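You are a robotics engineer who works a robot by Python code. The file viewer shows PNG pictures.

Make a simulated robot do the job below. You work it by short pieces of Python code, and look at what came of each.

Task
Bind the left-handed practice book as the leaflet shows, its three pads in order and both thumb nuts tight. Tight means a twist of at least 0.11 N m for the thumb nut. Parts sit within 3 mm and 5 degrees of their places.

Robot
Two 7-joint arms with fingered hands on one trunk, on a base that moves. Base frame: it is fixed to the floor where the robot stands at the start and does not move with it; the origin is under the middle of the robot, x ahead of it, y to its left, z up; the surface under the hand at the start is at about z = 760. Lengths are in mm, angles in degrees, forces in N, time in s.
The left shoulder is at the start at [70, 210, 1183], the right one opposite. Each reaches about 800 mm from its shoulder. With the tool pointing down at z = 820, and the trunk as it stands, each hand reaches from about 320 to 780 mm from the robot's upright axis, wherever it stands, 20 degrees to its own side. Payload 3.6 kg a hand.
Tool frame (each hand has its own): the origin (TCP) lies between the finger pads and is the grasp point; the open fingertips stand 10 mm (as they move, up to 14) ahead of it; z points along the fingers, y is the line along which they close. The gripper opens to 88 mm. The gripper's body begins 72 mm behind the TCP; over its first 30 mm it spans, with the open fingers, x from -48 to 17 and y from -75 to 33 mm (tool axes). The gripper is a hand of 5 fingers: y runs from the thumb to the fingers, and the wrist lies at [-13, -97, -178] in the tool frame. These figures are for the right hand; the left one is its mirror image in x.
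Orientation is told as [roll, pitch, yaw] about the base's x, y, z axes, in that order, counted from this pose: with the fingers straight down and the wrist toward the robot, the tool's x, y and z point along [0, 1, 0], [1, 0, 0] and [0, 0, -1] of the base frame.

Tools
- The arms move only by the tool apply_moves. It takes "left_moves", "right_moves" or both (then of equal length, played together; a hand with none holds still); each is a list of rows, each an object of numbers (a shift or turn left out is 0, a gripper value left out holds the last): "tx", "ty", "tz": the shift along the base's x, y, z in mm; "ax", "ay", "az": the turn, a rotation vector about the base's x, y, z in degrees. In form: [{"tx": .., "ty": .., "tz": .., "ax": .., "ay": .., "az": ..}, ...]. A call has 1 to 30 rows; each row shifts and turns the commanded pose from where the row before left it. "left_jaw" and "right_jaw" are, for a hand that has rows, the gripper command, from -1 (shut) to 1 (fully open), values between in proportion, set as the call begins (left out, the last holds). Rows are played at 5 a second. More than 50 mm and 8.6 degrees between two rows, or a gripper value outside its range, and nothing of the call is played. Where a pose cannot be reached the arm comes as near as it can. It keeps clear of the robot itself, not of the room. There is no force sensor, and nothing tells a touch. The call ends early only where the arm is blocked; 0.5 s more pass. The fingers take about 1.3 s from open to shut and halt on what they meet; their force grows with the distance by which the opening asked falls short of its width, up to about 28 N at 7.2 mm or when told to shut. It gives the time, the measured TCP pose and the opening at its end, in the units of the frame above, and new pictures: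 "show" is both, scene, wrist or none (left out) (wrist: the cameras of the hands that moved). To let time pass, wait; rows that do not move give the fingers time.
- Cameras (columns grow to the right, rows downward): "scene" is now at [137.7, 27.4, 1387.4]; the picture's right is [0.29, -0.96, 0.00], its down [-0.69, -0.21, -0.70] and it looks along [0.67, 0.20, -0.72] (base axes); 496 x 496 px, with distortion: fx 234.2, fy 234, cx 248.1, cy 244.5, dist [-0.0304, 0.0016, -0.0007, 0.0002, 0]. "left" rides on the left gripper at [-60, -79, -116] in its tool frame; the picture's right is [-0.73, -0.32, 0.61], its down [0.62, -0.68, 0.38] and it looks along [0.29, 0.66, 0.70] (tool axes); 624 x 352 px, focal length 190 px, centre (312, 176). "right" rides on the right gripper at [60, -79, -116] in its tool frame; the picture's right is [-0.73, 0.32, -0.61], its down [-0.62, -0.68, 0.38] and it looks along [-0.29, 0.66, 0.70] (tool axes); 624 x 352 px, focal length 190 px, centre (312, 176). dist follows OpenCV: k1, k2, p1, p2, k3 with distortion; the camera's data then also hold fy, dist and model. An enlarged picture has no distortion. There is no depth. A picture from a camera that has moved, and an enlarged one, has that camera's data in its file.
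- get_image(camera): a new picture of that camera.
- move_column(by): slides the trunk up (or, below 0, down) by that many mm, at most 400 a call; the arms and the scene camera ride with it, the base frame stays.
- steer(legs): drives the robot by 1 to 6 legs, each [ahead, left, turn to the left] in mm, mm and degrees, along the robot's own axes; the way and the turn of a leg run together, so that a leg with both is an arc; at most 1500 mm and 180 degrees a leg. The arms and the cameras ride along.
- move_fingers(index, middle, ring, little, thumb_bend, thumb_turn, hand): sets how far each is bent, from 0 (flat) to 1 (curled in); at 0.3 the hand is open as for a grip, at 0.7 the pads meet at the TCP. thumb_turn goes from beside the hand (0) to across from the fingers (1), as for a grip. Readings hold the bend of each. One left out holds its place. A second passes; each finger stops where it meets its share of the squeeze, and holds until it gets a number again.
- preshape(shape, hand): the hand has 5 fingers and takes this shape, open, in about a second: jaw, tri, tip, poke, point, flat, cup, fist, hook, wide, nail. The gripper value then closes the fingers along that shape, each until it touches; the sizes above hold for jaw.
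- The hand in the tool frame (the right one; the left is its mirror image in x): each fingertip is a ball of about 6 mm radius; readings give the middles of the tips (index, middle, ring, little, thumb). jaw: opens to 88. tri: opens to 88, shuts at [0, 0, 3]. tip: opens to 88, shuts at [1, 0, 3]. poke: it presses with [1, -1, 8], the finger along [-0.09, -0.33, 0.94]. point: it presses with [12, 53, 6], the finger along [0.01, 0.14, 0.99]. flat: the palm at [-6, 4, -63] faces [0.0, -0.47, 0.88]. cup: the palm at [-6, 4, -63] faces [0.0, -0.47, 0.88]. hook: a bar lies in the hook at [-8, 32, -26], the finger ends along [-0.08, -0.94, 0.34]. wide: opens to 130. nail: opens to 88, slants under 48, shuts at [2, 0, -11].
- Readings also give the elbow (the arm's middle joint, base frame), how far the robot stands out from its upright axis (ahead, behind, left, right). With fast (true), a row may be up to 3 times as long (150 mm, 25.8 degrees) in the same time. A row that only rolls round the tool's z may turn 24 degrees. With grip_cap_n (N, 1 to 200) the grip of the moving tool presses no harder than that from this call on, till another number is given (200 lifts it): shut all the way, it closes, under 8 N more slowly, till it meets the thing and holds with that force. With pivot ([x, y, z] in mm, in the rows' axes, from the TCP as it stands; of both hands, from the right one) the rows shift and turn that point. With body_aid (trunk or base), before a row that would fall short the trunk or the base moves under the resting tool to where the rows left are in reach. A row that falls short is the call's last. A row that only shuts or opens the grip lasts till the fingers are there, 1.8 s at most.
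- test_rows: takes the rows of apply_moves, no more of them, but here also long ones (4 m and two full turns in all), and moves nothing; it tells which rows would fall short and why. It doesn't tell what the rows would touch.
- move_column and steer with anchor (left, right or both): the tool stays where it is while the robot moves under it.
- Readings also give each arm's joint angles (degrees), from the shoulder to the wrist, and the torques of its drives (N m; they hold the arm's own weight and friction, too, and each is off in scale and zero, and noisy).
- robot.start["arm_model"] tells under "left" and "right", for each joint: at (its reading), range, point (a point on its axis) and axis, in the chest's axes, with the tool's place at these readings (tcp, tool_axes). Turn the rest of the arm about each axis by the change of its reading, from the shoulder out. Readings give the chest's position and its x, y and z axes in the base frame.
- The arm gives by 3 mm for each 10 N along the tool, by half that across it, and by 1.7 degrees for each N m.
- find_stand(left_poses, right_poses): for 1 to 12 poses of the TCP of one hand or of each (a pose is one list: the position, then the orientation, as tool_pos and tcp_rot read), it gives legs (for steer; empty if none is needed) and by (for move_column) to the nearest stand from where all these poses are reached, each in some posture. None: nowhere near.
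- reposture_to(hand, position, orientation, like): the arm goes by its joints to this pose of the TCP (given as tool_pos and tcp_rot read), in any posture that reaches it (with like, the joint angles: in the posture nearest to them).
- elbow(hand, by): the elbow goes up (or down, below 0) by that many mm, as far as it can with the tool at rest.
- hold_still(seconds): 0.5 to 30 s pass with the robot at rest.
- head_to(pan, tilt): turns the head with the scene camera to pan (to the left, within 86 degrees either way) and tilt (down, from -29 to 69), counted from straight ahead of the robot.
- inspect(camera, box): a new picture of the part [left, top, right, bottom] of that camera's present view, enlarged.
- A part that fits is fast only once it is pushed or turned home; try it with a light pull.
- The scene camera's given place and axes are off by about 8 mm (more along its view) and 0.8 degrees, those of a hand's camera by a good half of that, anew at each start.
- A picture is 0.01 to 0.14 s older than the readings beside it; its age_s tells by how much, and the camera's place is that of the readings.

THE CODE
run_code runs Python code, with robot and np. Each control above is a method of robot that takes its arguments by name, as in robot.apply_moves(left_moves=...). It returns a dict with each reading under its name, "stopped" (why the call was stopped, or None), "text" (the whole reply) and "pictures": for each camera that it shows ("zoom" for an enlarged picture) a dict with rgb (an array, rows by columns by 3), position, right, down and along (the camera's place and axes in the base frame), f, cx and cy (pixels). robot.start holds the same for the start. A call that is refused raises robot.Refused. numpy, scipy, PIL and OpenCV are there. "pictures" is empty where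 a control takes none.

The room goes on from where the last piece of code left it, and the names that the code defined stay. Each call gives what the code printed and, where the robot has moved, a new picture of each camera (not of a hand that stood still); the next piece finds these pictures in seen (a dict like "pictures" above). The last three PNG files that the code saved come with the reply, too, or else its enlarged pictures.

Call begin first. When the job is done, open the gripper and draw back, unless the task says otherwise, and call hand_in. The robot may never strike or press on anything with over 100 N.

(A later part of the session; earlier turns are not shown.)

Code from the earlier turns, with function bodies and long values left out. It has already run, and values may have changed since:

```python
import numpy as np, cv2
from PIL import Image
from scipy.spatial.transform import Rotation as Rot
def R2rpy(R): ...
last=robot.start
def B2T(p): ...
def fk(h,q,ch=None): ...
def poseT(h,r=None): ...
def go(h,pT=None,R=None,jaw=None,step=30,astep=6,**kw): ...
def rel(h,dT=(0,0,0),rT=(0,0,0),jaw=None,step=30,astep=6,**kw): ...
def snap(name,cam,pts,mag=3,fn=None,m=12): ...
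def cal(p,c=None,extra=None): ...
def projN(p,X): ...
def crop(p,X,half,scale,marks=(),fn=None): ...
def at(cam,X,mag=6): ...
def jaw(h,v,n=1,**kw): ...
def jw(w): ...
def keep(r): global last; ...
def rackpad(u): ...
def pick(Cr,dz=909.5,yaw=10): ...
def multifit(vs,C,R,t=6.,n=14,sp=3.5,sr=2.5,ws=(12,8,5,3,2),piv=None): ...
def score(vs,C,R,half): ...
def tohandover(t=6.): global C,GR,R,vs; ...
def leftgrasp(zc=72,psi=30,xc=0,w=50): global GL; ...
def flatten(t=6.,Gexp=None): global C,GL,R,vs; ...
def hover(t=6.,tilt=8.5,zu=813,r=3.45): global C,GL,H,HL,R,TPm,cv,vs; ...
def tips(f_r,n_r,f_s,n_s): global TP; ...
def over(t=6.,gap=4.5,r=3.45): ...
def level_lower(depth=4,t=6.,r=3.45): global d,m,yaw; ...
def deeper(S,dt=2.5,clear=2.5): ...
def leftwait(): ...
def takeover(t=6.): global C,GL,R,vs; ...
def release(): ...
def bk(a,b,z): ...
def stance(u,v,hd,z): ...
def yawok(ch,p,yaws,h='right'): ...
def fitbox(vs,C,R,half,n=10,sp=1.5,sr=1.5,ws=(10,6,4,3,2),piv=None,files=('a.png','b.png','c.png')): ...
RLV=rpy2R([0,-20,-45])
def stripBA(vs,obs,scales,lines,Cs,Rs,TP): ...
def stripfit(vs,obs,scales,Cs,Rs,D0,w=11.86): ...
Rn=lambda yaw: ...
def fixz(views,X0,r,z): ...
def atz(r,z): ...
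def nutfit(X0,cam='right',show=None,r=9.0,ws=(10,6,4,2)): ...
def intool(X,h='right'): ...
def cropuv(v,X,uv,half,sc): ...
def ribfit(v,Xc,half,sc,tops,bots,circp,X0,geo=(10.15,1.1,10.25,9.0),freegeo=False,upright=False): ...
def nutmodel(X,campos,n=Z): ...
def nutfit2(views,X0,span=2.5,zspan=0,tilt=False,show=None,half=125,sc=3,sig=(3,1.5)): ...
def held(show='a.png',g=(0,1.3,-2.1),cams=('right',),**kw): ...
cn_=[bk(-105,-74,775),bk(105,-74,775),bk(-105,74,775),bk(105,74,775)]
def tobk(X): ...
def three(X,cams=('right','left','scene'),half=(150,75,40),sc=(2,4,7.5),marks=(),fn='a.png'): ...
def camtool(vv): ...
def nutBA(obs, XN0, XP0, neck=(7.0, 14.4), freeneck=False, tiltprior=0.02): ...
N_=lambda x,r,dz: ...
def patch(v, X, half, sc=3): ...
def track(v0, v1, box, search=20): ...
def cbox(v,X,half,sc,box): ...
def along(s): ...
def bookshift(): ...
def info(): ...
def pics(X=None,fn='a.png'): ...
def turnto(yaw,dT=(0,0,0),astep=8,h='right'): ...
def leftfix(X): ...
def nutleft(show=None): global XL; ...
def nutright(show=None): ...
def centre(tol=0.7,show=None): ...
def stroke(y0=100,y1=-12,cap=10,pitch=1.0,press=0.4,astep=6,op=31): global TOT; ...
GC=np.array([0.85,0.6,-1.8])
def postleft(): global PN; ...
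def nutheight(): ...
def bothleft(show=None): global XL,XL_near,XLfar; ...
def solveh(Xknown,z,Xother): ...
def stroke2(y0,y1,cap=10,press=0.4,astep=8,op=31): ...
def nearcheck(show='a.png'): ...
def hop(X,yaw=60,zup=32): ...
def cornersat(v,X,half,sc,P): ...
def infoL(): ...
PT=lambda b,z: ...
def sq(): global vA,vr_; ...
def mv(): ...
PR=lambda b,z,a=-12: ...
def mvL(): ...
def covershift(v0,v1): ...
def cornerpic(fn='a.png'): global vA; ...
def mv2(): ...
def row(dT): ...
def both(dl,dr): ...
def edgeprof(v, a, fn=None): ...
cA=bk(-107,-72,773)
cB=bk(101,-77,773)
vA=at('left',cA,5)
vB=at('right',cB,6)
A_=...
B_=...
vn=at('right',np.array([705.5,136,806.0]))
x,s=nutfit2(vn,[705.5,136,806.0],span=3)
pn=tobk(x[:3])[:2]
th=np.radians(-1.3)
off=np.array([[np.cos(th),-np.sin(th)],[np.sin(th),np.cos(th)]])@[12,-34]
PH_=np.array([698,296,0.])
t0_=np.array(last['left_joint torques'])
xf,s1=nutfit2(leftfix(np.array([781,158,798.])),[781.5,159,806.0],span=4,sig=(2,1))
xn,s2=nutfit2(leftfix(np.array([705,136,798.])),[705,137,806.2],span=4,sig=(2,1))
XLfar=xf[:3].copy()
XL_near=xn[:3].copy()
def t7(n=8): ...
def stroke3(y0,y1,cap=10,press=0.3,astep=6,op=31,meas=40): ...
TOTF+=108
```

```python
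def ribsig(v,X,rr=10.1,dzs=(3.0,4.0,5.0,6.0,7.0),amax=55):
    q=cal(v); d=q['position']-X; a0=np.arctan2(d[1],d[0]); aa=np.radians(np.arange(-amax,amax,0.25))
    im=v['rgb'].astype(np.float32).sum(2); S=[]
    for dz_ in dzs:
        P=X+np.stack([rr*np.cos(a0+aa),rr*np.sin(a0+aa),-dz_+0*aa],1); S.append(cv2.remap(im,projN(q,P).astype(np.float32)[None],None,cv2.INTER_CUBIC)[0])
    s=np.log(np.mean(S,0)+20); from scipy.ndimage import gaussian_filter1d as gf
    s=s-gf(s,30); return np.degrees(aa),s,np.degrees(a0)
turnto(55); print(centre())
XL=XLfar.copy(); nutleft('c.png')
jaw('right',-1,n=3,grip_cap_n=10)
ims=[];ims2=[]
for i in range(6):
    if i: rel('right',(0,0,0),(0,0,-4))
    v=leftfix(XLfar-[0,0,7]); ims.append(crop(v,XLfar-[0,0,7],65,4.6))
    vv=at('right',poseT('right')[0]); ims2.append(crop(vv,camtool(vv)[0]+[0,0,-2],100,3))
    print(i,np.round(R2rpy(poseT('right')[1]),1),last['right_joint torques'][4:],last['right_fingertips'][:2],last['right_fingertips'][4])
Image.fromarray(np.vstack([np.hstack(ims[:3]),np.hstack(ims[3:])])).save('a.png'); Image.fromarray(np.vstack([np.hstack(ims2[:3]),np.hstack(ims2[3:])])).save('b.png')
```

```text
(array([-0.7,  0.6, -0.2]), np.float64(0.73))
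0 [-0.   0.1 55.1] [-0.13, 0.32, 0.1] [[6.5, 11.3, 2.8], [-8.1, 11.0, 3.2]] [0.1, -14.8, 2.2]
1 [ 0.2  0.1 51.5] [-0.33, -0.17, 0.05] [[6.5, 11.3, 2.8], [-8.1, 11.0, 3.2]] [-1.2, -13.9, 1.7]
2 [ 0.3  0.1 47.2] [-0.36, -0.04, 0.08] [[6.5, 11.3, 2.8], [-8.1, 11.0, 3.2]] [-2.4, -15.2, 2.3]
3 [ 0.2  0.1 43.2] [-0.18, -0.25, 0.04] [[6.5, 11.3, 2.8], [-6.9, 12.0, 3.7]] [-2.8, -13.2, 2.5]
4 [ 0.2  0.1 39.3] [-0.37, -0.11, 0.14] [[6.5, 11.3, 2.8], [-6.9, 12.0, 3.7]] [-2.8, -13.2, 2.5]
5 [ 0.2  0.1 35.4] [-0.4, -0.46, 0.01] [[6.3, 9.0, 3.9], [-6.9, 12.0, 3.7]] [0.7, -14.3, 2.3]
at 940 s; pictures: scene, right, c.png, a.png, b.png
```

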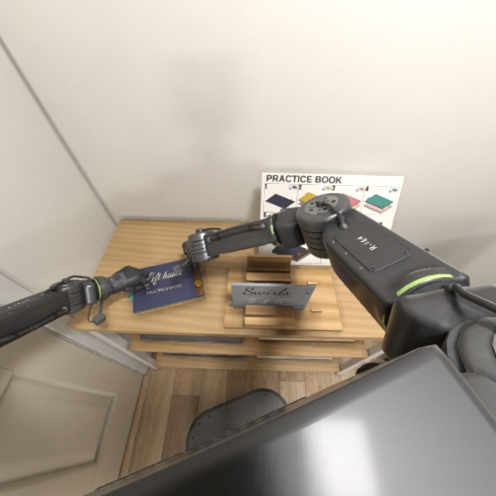

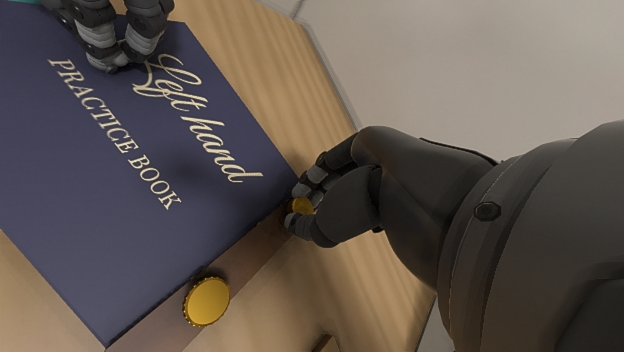

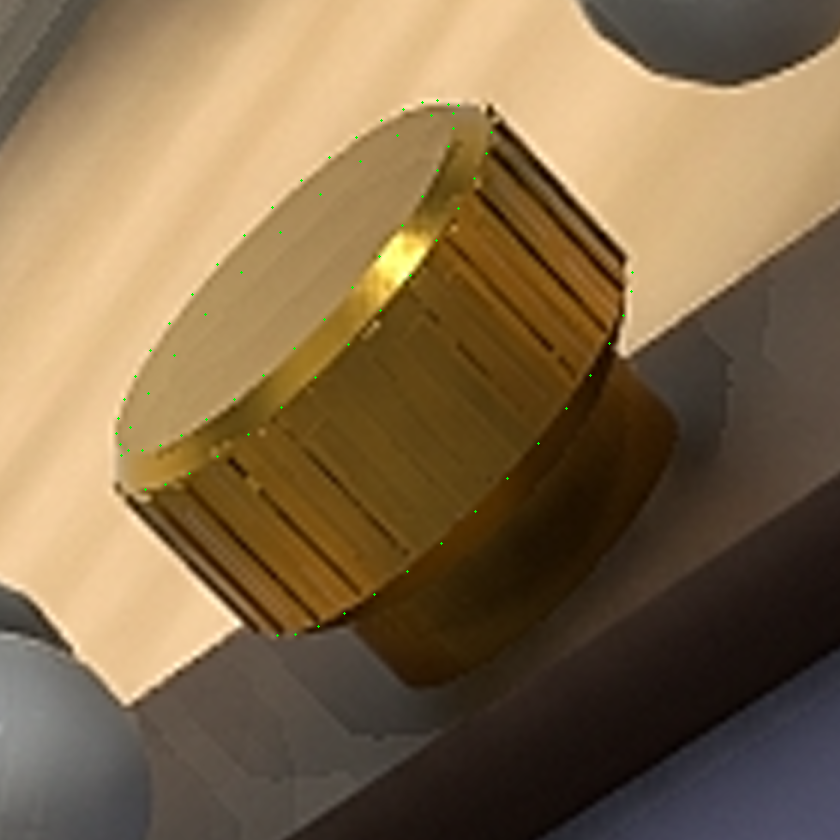

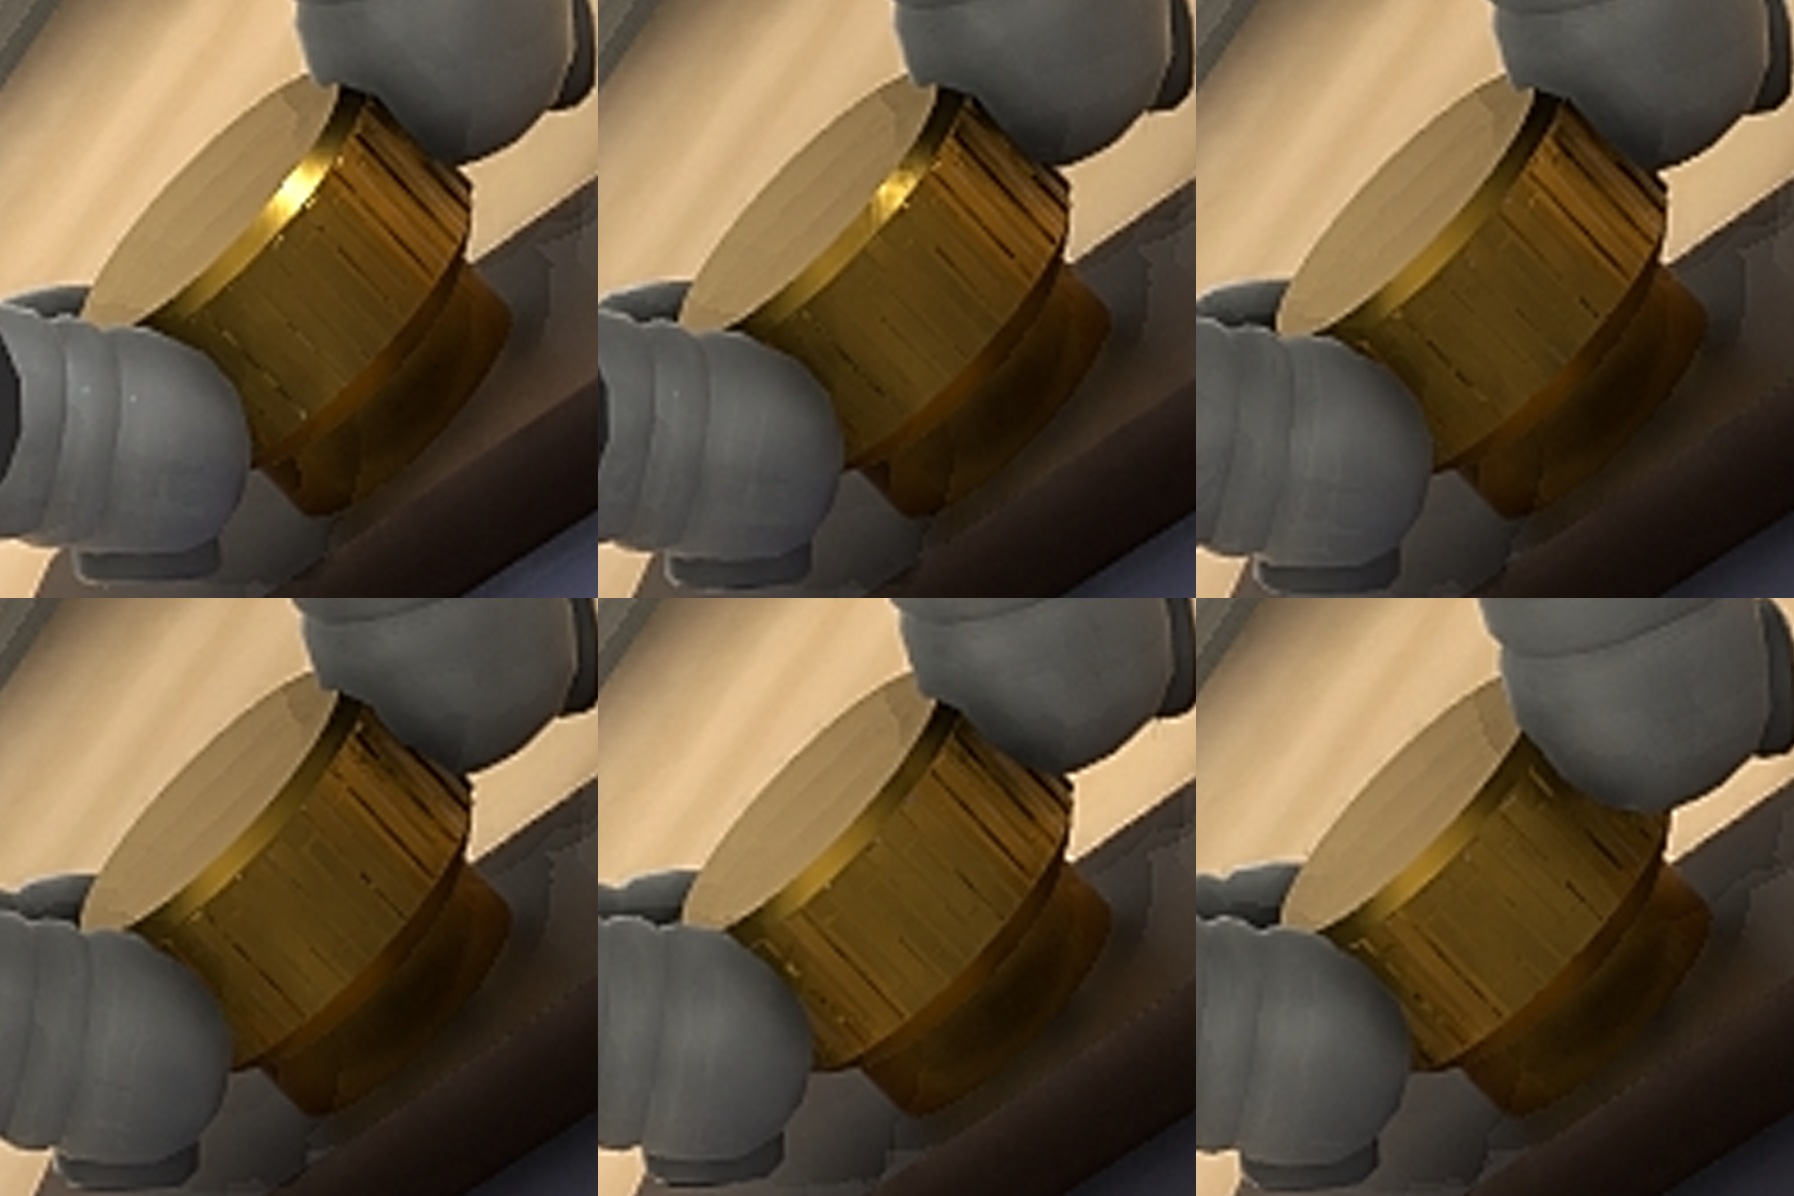

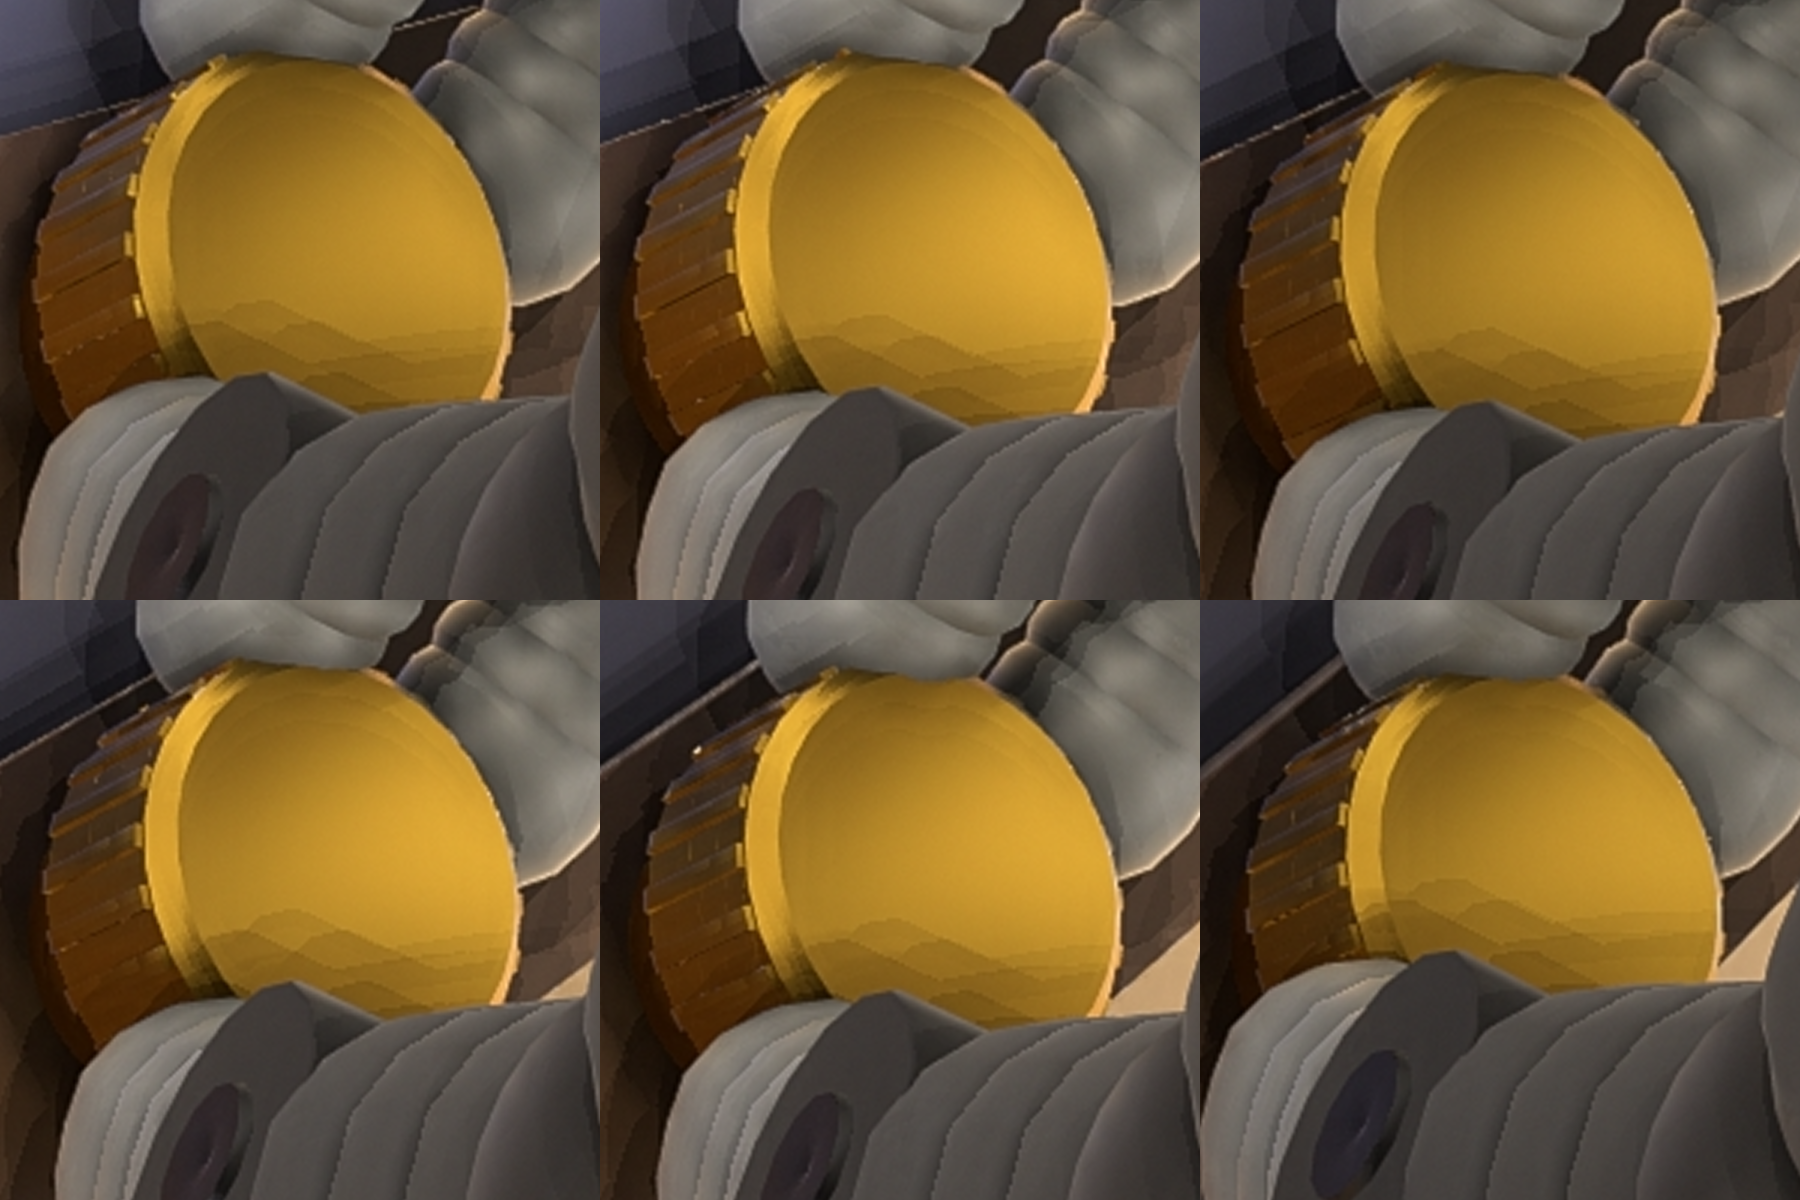

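```python
def ribphase(v,X,amax=(-45,45),dbg=False):
    q=cal(v); d=q['position']-X; a0=np.arctan2(d[1],d[0]); aa=a0+np.radians(np.arange(amax[0],amax[1],0.25))
    im=v['rgb'].astype(np.float32).sum(2); S=[]
    for rr,dz_ in ((10.12,1.45),(10.2,1.6),(10.15,1.75),(10.05,1.6)):
        P=X+np.stack([rr*np.cos(aa),rr*np.sin(aa),-dz_+0*aa],1); S.append(cv2.remap(im,projN(q,P).astype(np.float32)[None],None,cv2.INTER_CUBIC)[0])
    from scipy.ndimage import gaussian_filter1d as gf
    s=np.log(np.mean(S,0)+20); s=s-gf(s,40); c=np.mean(s*np.hanning(len(s))**0.5*np.exp(24j*aa))
    return np.degrees(np.angle(c))/24%15,abs(c)
def openphase(yaw=None,show=None):
    if yaw is not None: turnto(yaw)
    v=at('right',poseT('right')[0]); o,R=camtool(v); x,s=nutfit2(v,o+R@GC,span=3,zspan=2); ph,a=ribphase(v,x[:3])
    if show:
        aa=np.radians(ph+15*np.arange(24)); crop(v,x[:3]-[0,0,4],110,4,[x[:3]+np.stack([10.15*np.cos(aa),10.15*np.sin(aa),-1.6+0*aa],1)],show)
    return round(ph,1),round(a,3),round(s,2)
jaw('right',jw(31),n=2)
print(openphase(None,'a.png'),openphase(55),openphase(75,'b.png'))
```

```text
(np.float64(10.7), np.float64(0.092), np.float64(0.71)) (np.float64(11.1), np.float64(0.065), np.float64(0.73)) (np.float64(10.3), np.float64(0.108), np.float64(0.73))
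at 944 s; pictures: scene, right, a.png, b.png
```

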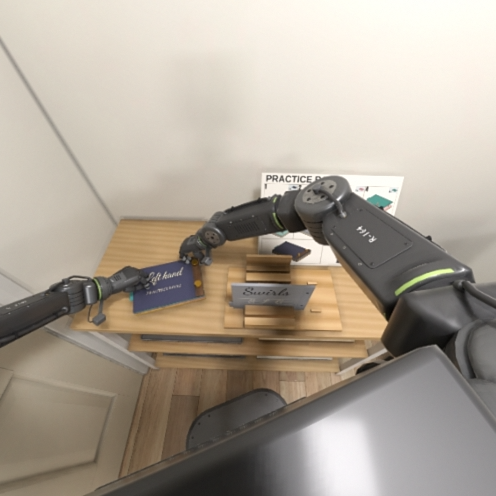

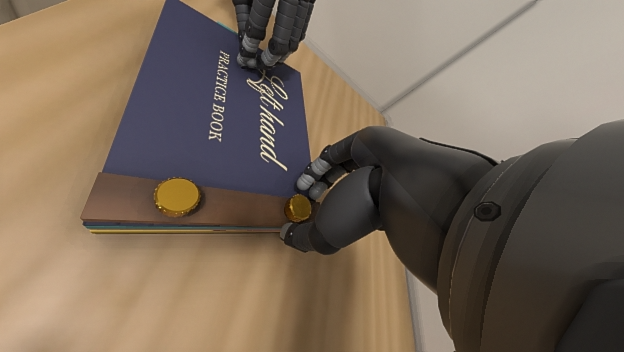

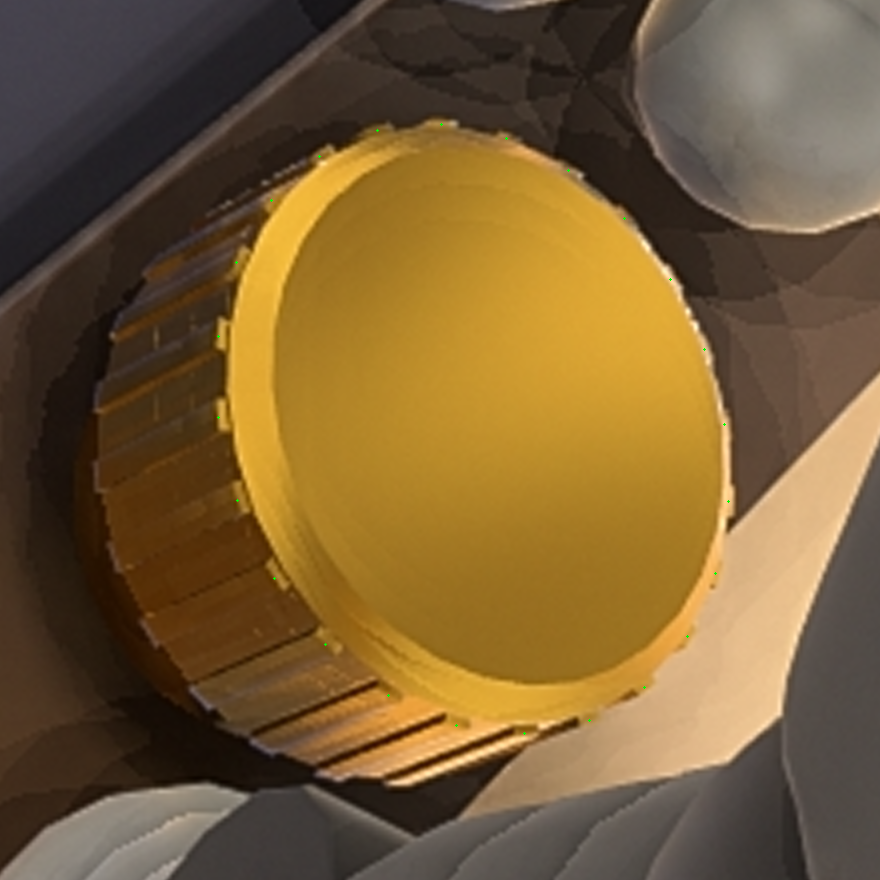

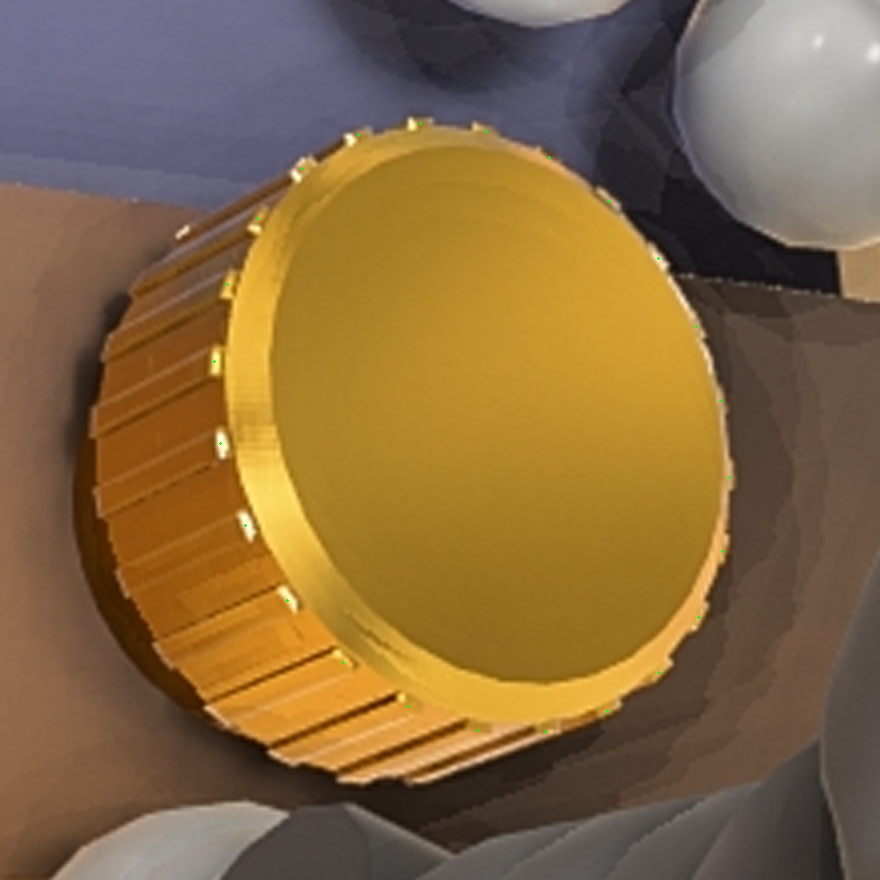

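```python
def steps(n,da,cap,lab='',verbose=True):
    # grip, turn in steps, follow the ribs in the hand camera
    jaw('right',-1,n=4,grip_cap_n=cap); out=[]
    for i in range(n+1):
        if i: rel('right',(0,0,-0.8*da/360),(0,0,-da),astep=4)
        v=at('right',poseT('right')[0]); o,R=camtool(v); x,s=nutfit2(v,o+R@GC,span=2,zspan=0); ph,a=ribphase(v,x[:3],amax=(-45,10))
        out.append((round(R2rpy(poseT('right')[1])[2],1),round(ph,1),round(a,2),round(s,2),last['right_grip_width'],last['right_fingertips'][4][0],last['right_joint torques'][6]))
        if verbose: print(lab,*out[-1])
    crop(v,o,150,2.5,[],'b.png')
    return out
hop(np.array([707.5,135,806.5]),yaw=60); r=keep(robot.elbow(hand='right',by=70)); info()
turnto(76); print(centre(),openphase()); bothleft(); print(XL_near)
o_=steps(12,6,10)
jaw('right',jw(31),n=2); print(openphase()); turnto(30); bothleft('a.png'); print(XLfar,XL_near)
```

```text
hop [-0.8  1.9  7.8] 0.67
tcp [707.6 138.  807.5] [ 0.3  0.2 60. ] w 32.2 q [  83.   17. -133.   90.   23.  -28.   89.] tq [14.53, 0.01, 3.79, 0.69, -0.11, 0.04, 0.11] el [ 682. -163. 1195.]
(array([ 1. , -0.4,  1.2]), np.float64(0.73)) (np.float64(5.4), np.float64(0.069), np.float64(0.71))
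[708.407 133.329 807.387]
 76.2 5.4 0.14 0.54 13.7 0.3 -0.01
 70.5 4.7 0.12 0.55 13.8 0.3 0.13
 64.2 4.4 0.11 0.54 13.6 -1.8 0.07
 58.1 11.6 0.07 0.52 12.4 -0.7 0.07
 52.3 6.5 0.06 0.53 12.3 -0.7 0.04
 46.2 1.0 0.07 0.52 11.9 -0.5 0.08
 40.5 11.1 0.09 0.52 11.8 -0.4 0.14
 34.4 2.4 0.09 0.51 11.7 -0.3 0.11
 28.2 13.3 0.07 0.52 11.6 -0.3 0.05
 22.3 5.8 0.1 0.51 11.6 -0.3 0.12
 16.3 3.0 0.09 0.52 11.6 -0.3 0.09
 10.5 12.7 0.1 0.54 11.6 -0.3 0.2
 4.3 7.0 0.14 0.53 11.2 -0.3 0.05
(np.float64(6.4), np.float64(0.077), np.float64(0.7))
[785.008 157.302 807.432] [708.673 133.508 807.311]
at 967 s; pictures: scene, right, b.png, a.png
```

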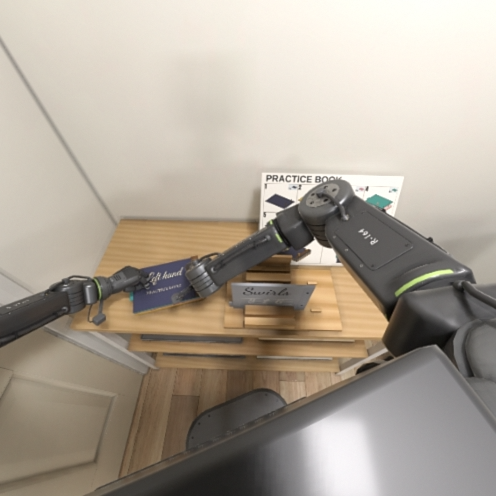

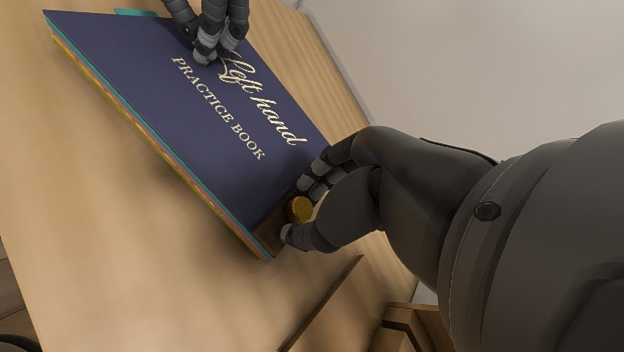

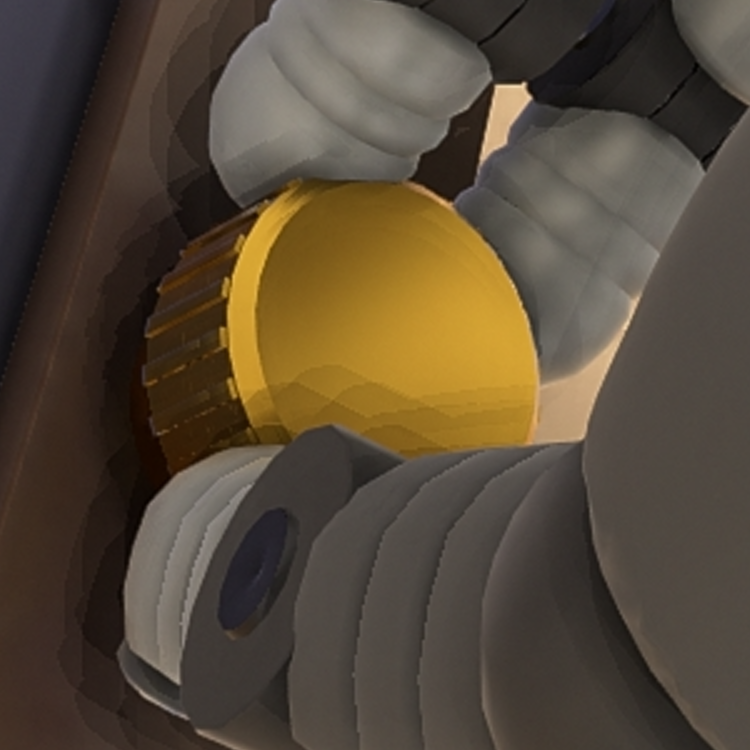

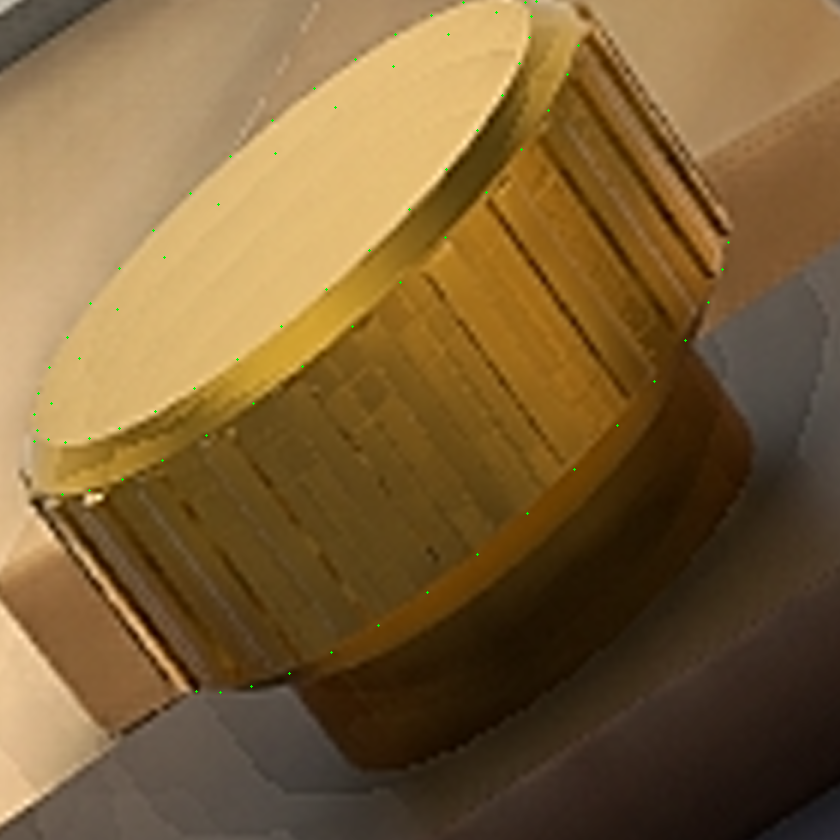

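```python
qq=np.array(last['right_joint angles']); p_,R_,pts_=fk('right',qq)
def axes(qq,h='right'):
    p0,R0_,_=fk(h,qq); A=[];L=[]
    for j in range(7):
        d=qq.copy(); d[j]+=0.01; p1,R1,_=fk(h,d); A.append(np.degrees(Rot.from_matrix(R1@R0_.T).as_rotvec())/0.01); L.append((p1-p0)/np.radians(0.01)/1000)
    return np.array(A),np.array(L),R0_
A7,L7,Rt=axes(qq); print(np.round(A7@Rt,3)); print(np.round(L7@Rt,3))
turnto(76); print(centre(),openphase())
o_=steps(12,6,10)
jaw('right',jw(31),n=2); print(openphase())
```

```text
[[-0.989 -0.146 -0.002]
 [ 0.043 -0.305  0.951]
 [-0.431  0.854  0.293]
 [ 0.395  0.47  -0.789]
 [ 0.822  0.203  0.532]
 [ 0.189  0.784 -0.591]
 [ 0.     0.602  0.799]]
[[-0.065  0.442 -0.425]
 [-0.564  0.106  0.059]
 [ 0.25   0.231 -0.306]
 [ 0.304 -0.324 -0.041]
 [-0.015 -0.139  0.077]
 [ 0.197 -0.041  0.008]
 [ 0.03   0.01  -0.008]]
(array([-0.1, -0.2, -1. ]), np.float64(0.74)) (np.float64(6.2), np.float64(0.077), np.float64(0.73))
 76.1 6.1 0.12 0.56 11.0 -0.5 0.01
 70.2 7.0 0.12 0.55 11.2 -1.4 0.14
 64.0 6.3 0.09 0.54 9.7 -2.5 0.05
 58.3 3.2 0.06 0.55 10.2 -2.5 0.13
 52.1 9.0 0.05 0.54 10.3 -0.1 0.16
 46.1 2.5 0.07 0.53 10.6 -0.1 0.18
 40.1 13.7 0.08 0.54 10.7 -1.4 0.18
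 34.0 8.4 0.08 0.54 10.7 -1.4 0.21
 28.3 2.9 0.11 0.52 10.3 0.1 0.18
 22.3 11.9 0.1 0.52 10.3 0.1 0.21
 16.3 6.9 0.12 0.52 10.3 -1.0 0.2
 10.3 4.1 0.09 0.54 10.2 -1.0 0.17
 4.3 12.8 0.09 0.52 10.3 -1.0 0.16
(np.float64(13.4), np.float64(0.089), np.float64(0.68))
at 984 s; pictures: scene, right, b.png
```

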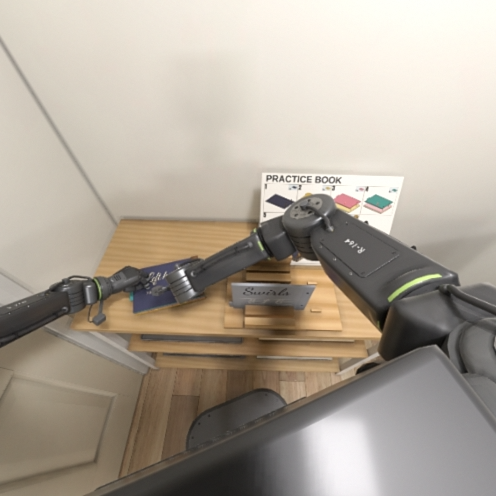

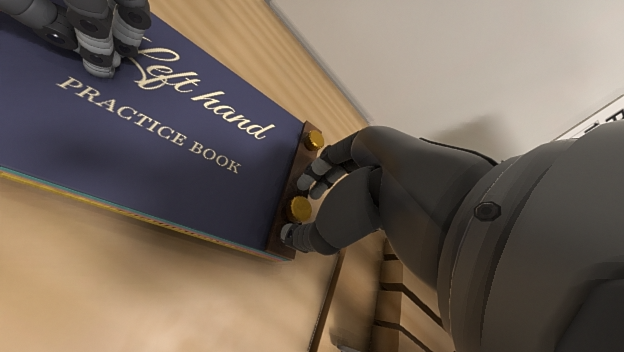

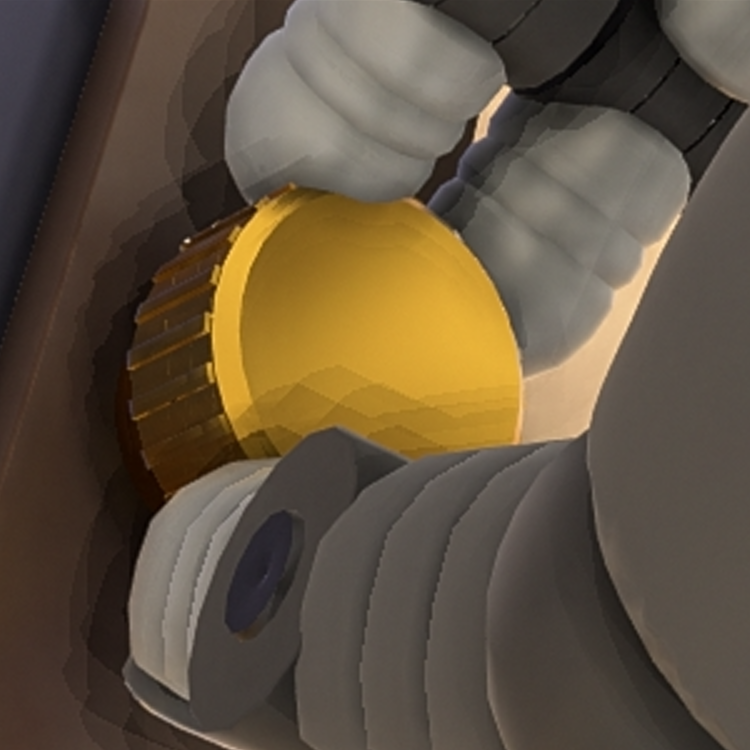

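```python
def tw():
    qq=np.array(last['right_joint angles']); A,L,R=axes(qq); t=np.array(last['right_joint torques'])
    k=np.linalg.lstsq(L[4:6].T,-L[6],rcond=None)[0]; w=np.r_[k,1]; return float(w@t[4:]/(w@(A[4:]@R[:,2])))
def baseline(y0,n,da):
    turnto(y0); out=[]
    for i in range(n):
        rel('right',(0,0,0),(0,0,-da),astep=4); out.append(tw())
    return np.array(out)
def tighten(y0,n,da,cap,base,show='b.png'):
    turnto(y0); c=centre(); p0=openphase()
    jaw('right',-1,n=4,grip_cap_n=cap); ph=[];T=[];W=[]
    for i in range(n+1):
        if i: rel('right',(0,0,-0.01*da/6),(0,0,-da),astep=4); T.append(tw())
        v=at('right',poseT('right')[0]); o,R=camtool(v); x,s=nutfit2(v,o+R@GC,span=2,zspan=0); ph.append(ribphase(v,x[:3],amax=(-45,10))[0]); W.append(last['right_grip_width'])
    crop(v,o,150,2.5,[],show); tips=last['right_fingertips']
    jaw('right',jw(31),n=2); p1=openphase()
    d=np.diff(np.r_[p0[0],ph,p1[0]]); d=(d+11)%15-11
    T=np.array(T)-base
    print('cap',cap,'cent',c,'w',W[0],W[-1],'phase',p0[0],p1[0],'turned %.1f'%-d.sum(),np.round(-d,0)); print('   twist',np.round(T,2),'late mean %.3f'%T[len(T)//3:].mean(),tips[0],tips[1],tips[4]); return T
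b1=baseline(76,12,6); b2=baseline(76,12,6); print(np.round(b1,2),np.round(b2,2),np.std(b1-b2)/2**.5); BN=np.full(12,np.mean([b1,b2]))
T=tighten(76,12,6,16,BN); print(bothleft(),XLfar,XL_near)
```

```text
[-0.02 -0.06 -0.01  0.09  0.08  0.12  0.09 -0.01  0.02  0.09  0.06  0.09] [ 0.05  0.04  0.05  0.07  0.02  0.04 -0.01  0.11  0.03  0.15  0.08  0.01] 0.05064597335487029
cap 16 cent (array([ 0.9, -0.3,  0.4]), np.float64(0.71)) w 12.0 10.0 phase 13.7 1.4 turned 27.3 [ 1. -1.  2.  0.  5.  6.  6.  5.  1. -0.  0. -1.  2.  0.]
   twist [0.06 0.17 0.14 0.14 0.11 0.11 0.11 0.01 0.13 0.1  0.13 0.16] late mean 0.107 [6.2, 10.1, 2.5] [-5.6, 11.3, 2.9] [-0.9, -13.4, 2.7]
(np.float64(0.6014556050332787), np.float64(0.5459795643746018)) [784.266 156.405 807.269] [707.887 132.979 806.972]
at 1027 s; pictures: scene, b.png
```

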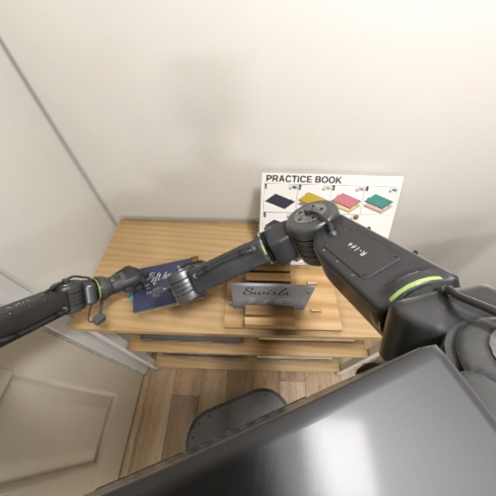

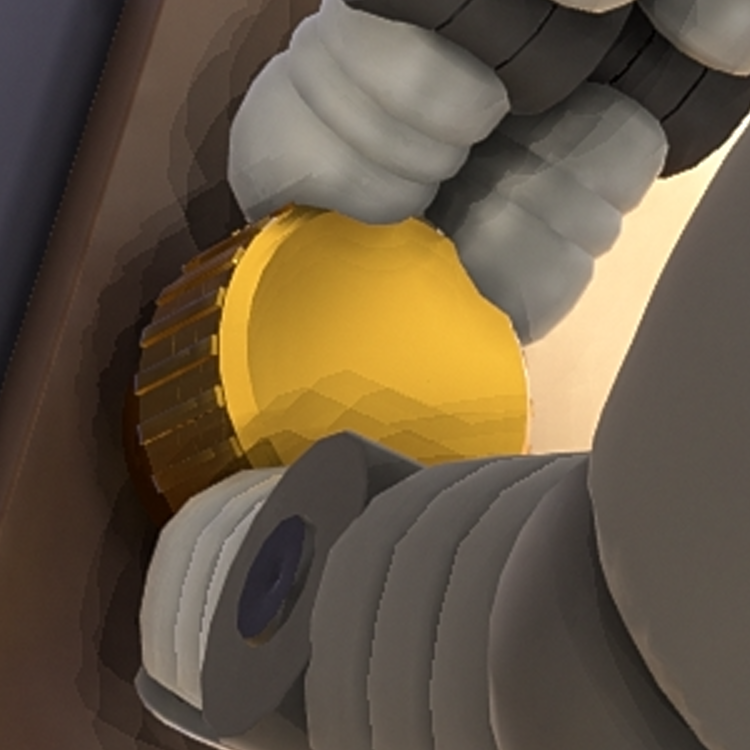

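```python
GC=np.array([0.85,0.6,-2.8])
T=tighten(76,12,6,22,BN,'a.png')
T=tighten(76,12,6,200,BN); print(bothleft(),XLfar,XL_near)
```

```text
cap 22 cent (array([ 0.9, -1.1,  1.8]), np.float64(0.71)) w 10.5 0.2 phase 1.3 1.0 turned 30.3 [ 0. -0.  0. -1.  1.  8. -3.  6.  7.  4.  4.  6.  3. -4.]
   twist [-0.    0.04  0.04  0.1   0.24  0.15  0.1   0.18  0.04 -0.02  0.05  0.16] late mean 0.113 [9.1, 0.6, 1.6] [-8.6, -8.7, -3.7] [16.0, 7.6, -4.1]
cap 200 cent (array([-3.6, -2.2, -1.2]), np.float64(0.2)) w 0.0 0.0 phase 4.1 12.3 turned 66.8 [11.  4.  5. -2. -1.  3.  8.  6. 10.  5.  6.  4.  7.  1.]
   twist [-0.02  0.06  0.06  0.   -0.02 -0.12  0.01  0.02 -0.02 -0.05  0.01 -0.1 ] late mean -0.032 [7.0, -1.5, 2.0] [-8.2, -0.2, 2.7] [-0.6, 1.9, 0.3]
(np.float64(0.19141260656559525), np.float64(0.26147810656804776)) [781.04  152.542 806.233] [706.669 132.164 804.387]
at 1062 s; pictures: scene, right, a.png, b.png
```

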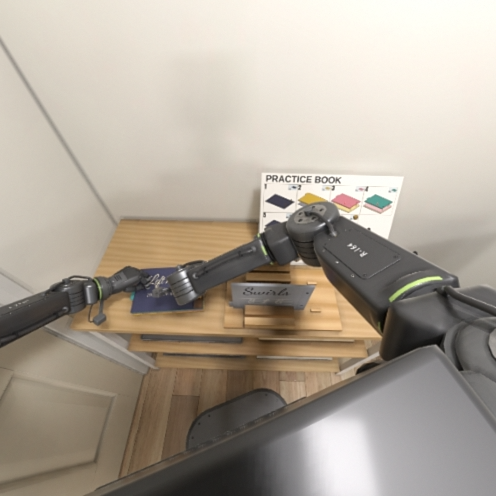

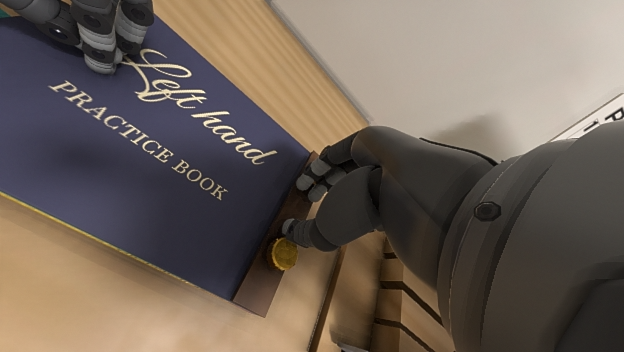

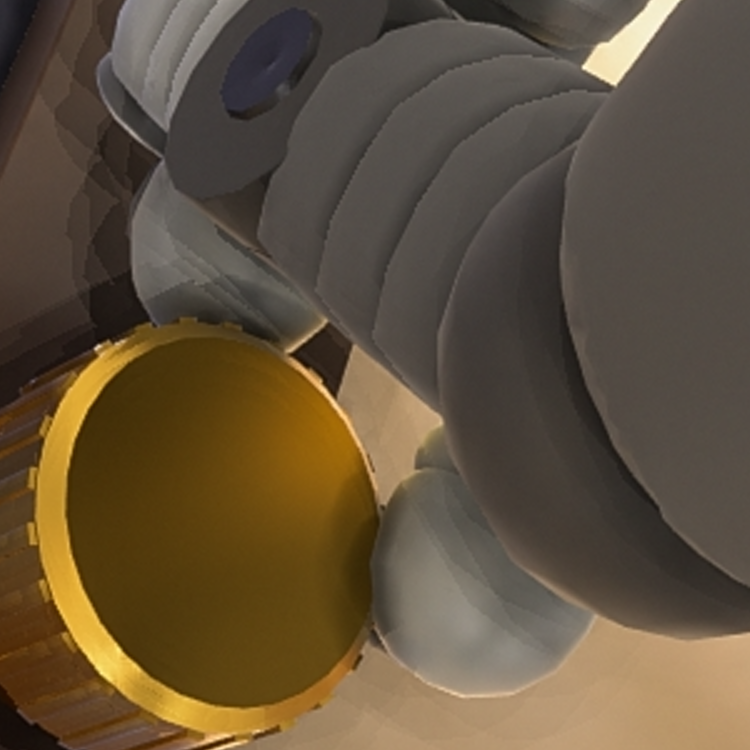

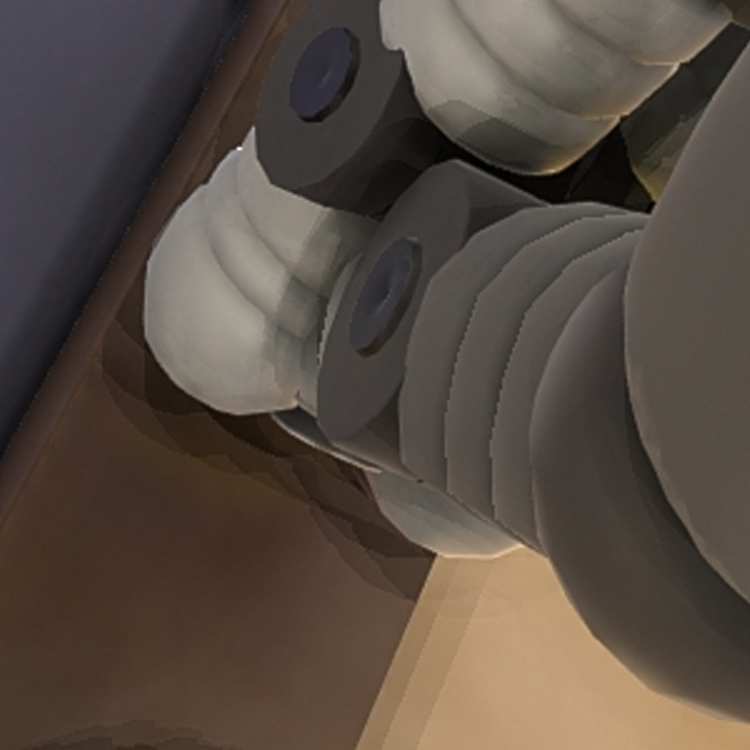

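```python
rel('right',(0,0,50),step=10); info(); infoL()
turnto(40,(20,0,30)); info()
vz=snap('z','scene',np.array(cn_+[np.array([570,150,760.])]),6,'c.png',m=20)
vl=snap('t','left',np.array([[660,120,806],[781,150,806],[630,100,761],[800,150,790]]),5,'a.png')
vr=snap('t','right',np.array([[660,120,806],[781,150,806],[630,100,761],[800,150,790]]),4,'b.png')
```

```text
tcp [704.3 134.2 855.1] [-0.1  0.2  4.5] w 30.0 q [  77.   13. -115.   95.   37.  -78.  118.] tq [13.92, -0.77, 4.54, 0.93, -0.27, -0.29, 0.01] el [ 672. -136. 1171.]
L tcp [696.7 294.  795.4] [  0.3 -20.5 -44.9] q [  64.   36. -112.   63.    5.   28.   60.] tq [6.32, 4.71, -0.31, -1.58, -0.83, -1.4, -0.2] el [ 382.  417. 1126.]
tcp [726.5 137.  886.2] [ 0.  -0.3 39.9] w 30.0 q [  87.   22. -123.  100.   34.  -49.   92.] tq [14.64, 0.58, 5.22, 0.45, -0.2, -0.01, 0.05] el [ 685. -183. 1224.]
at 1065 s; pictures: scene, right, c.png, a.png, b.png
```

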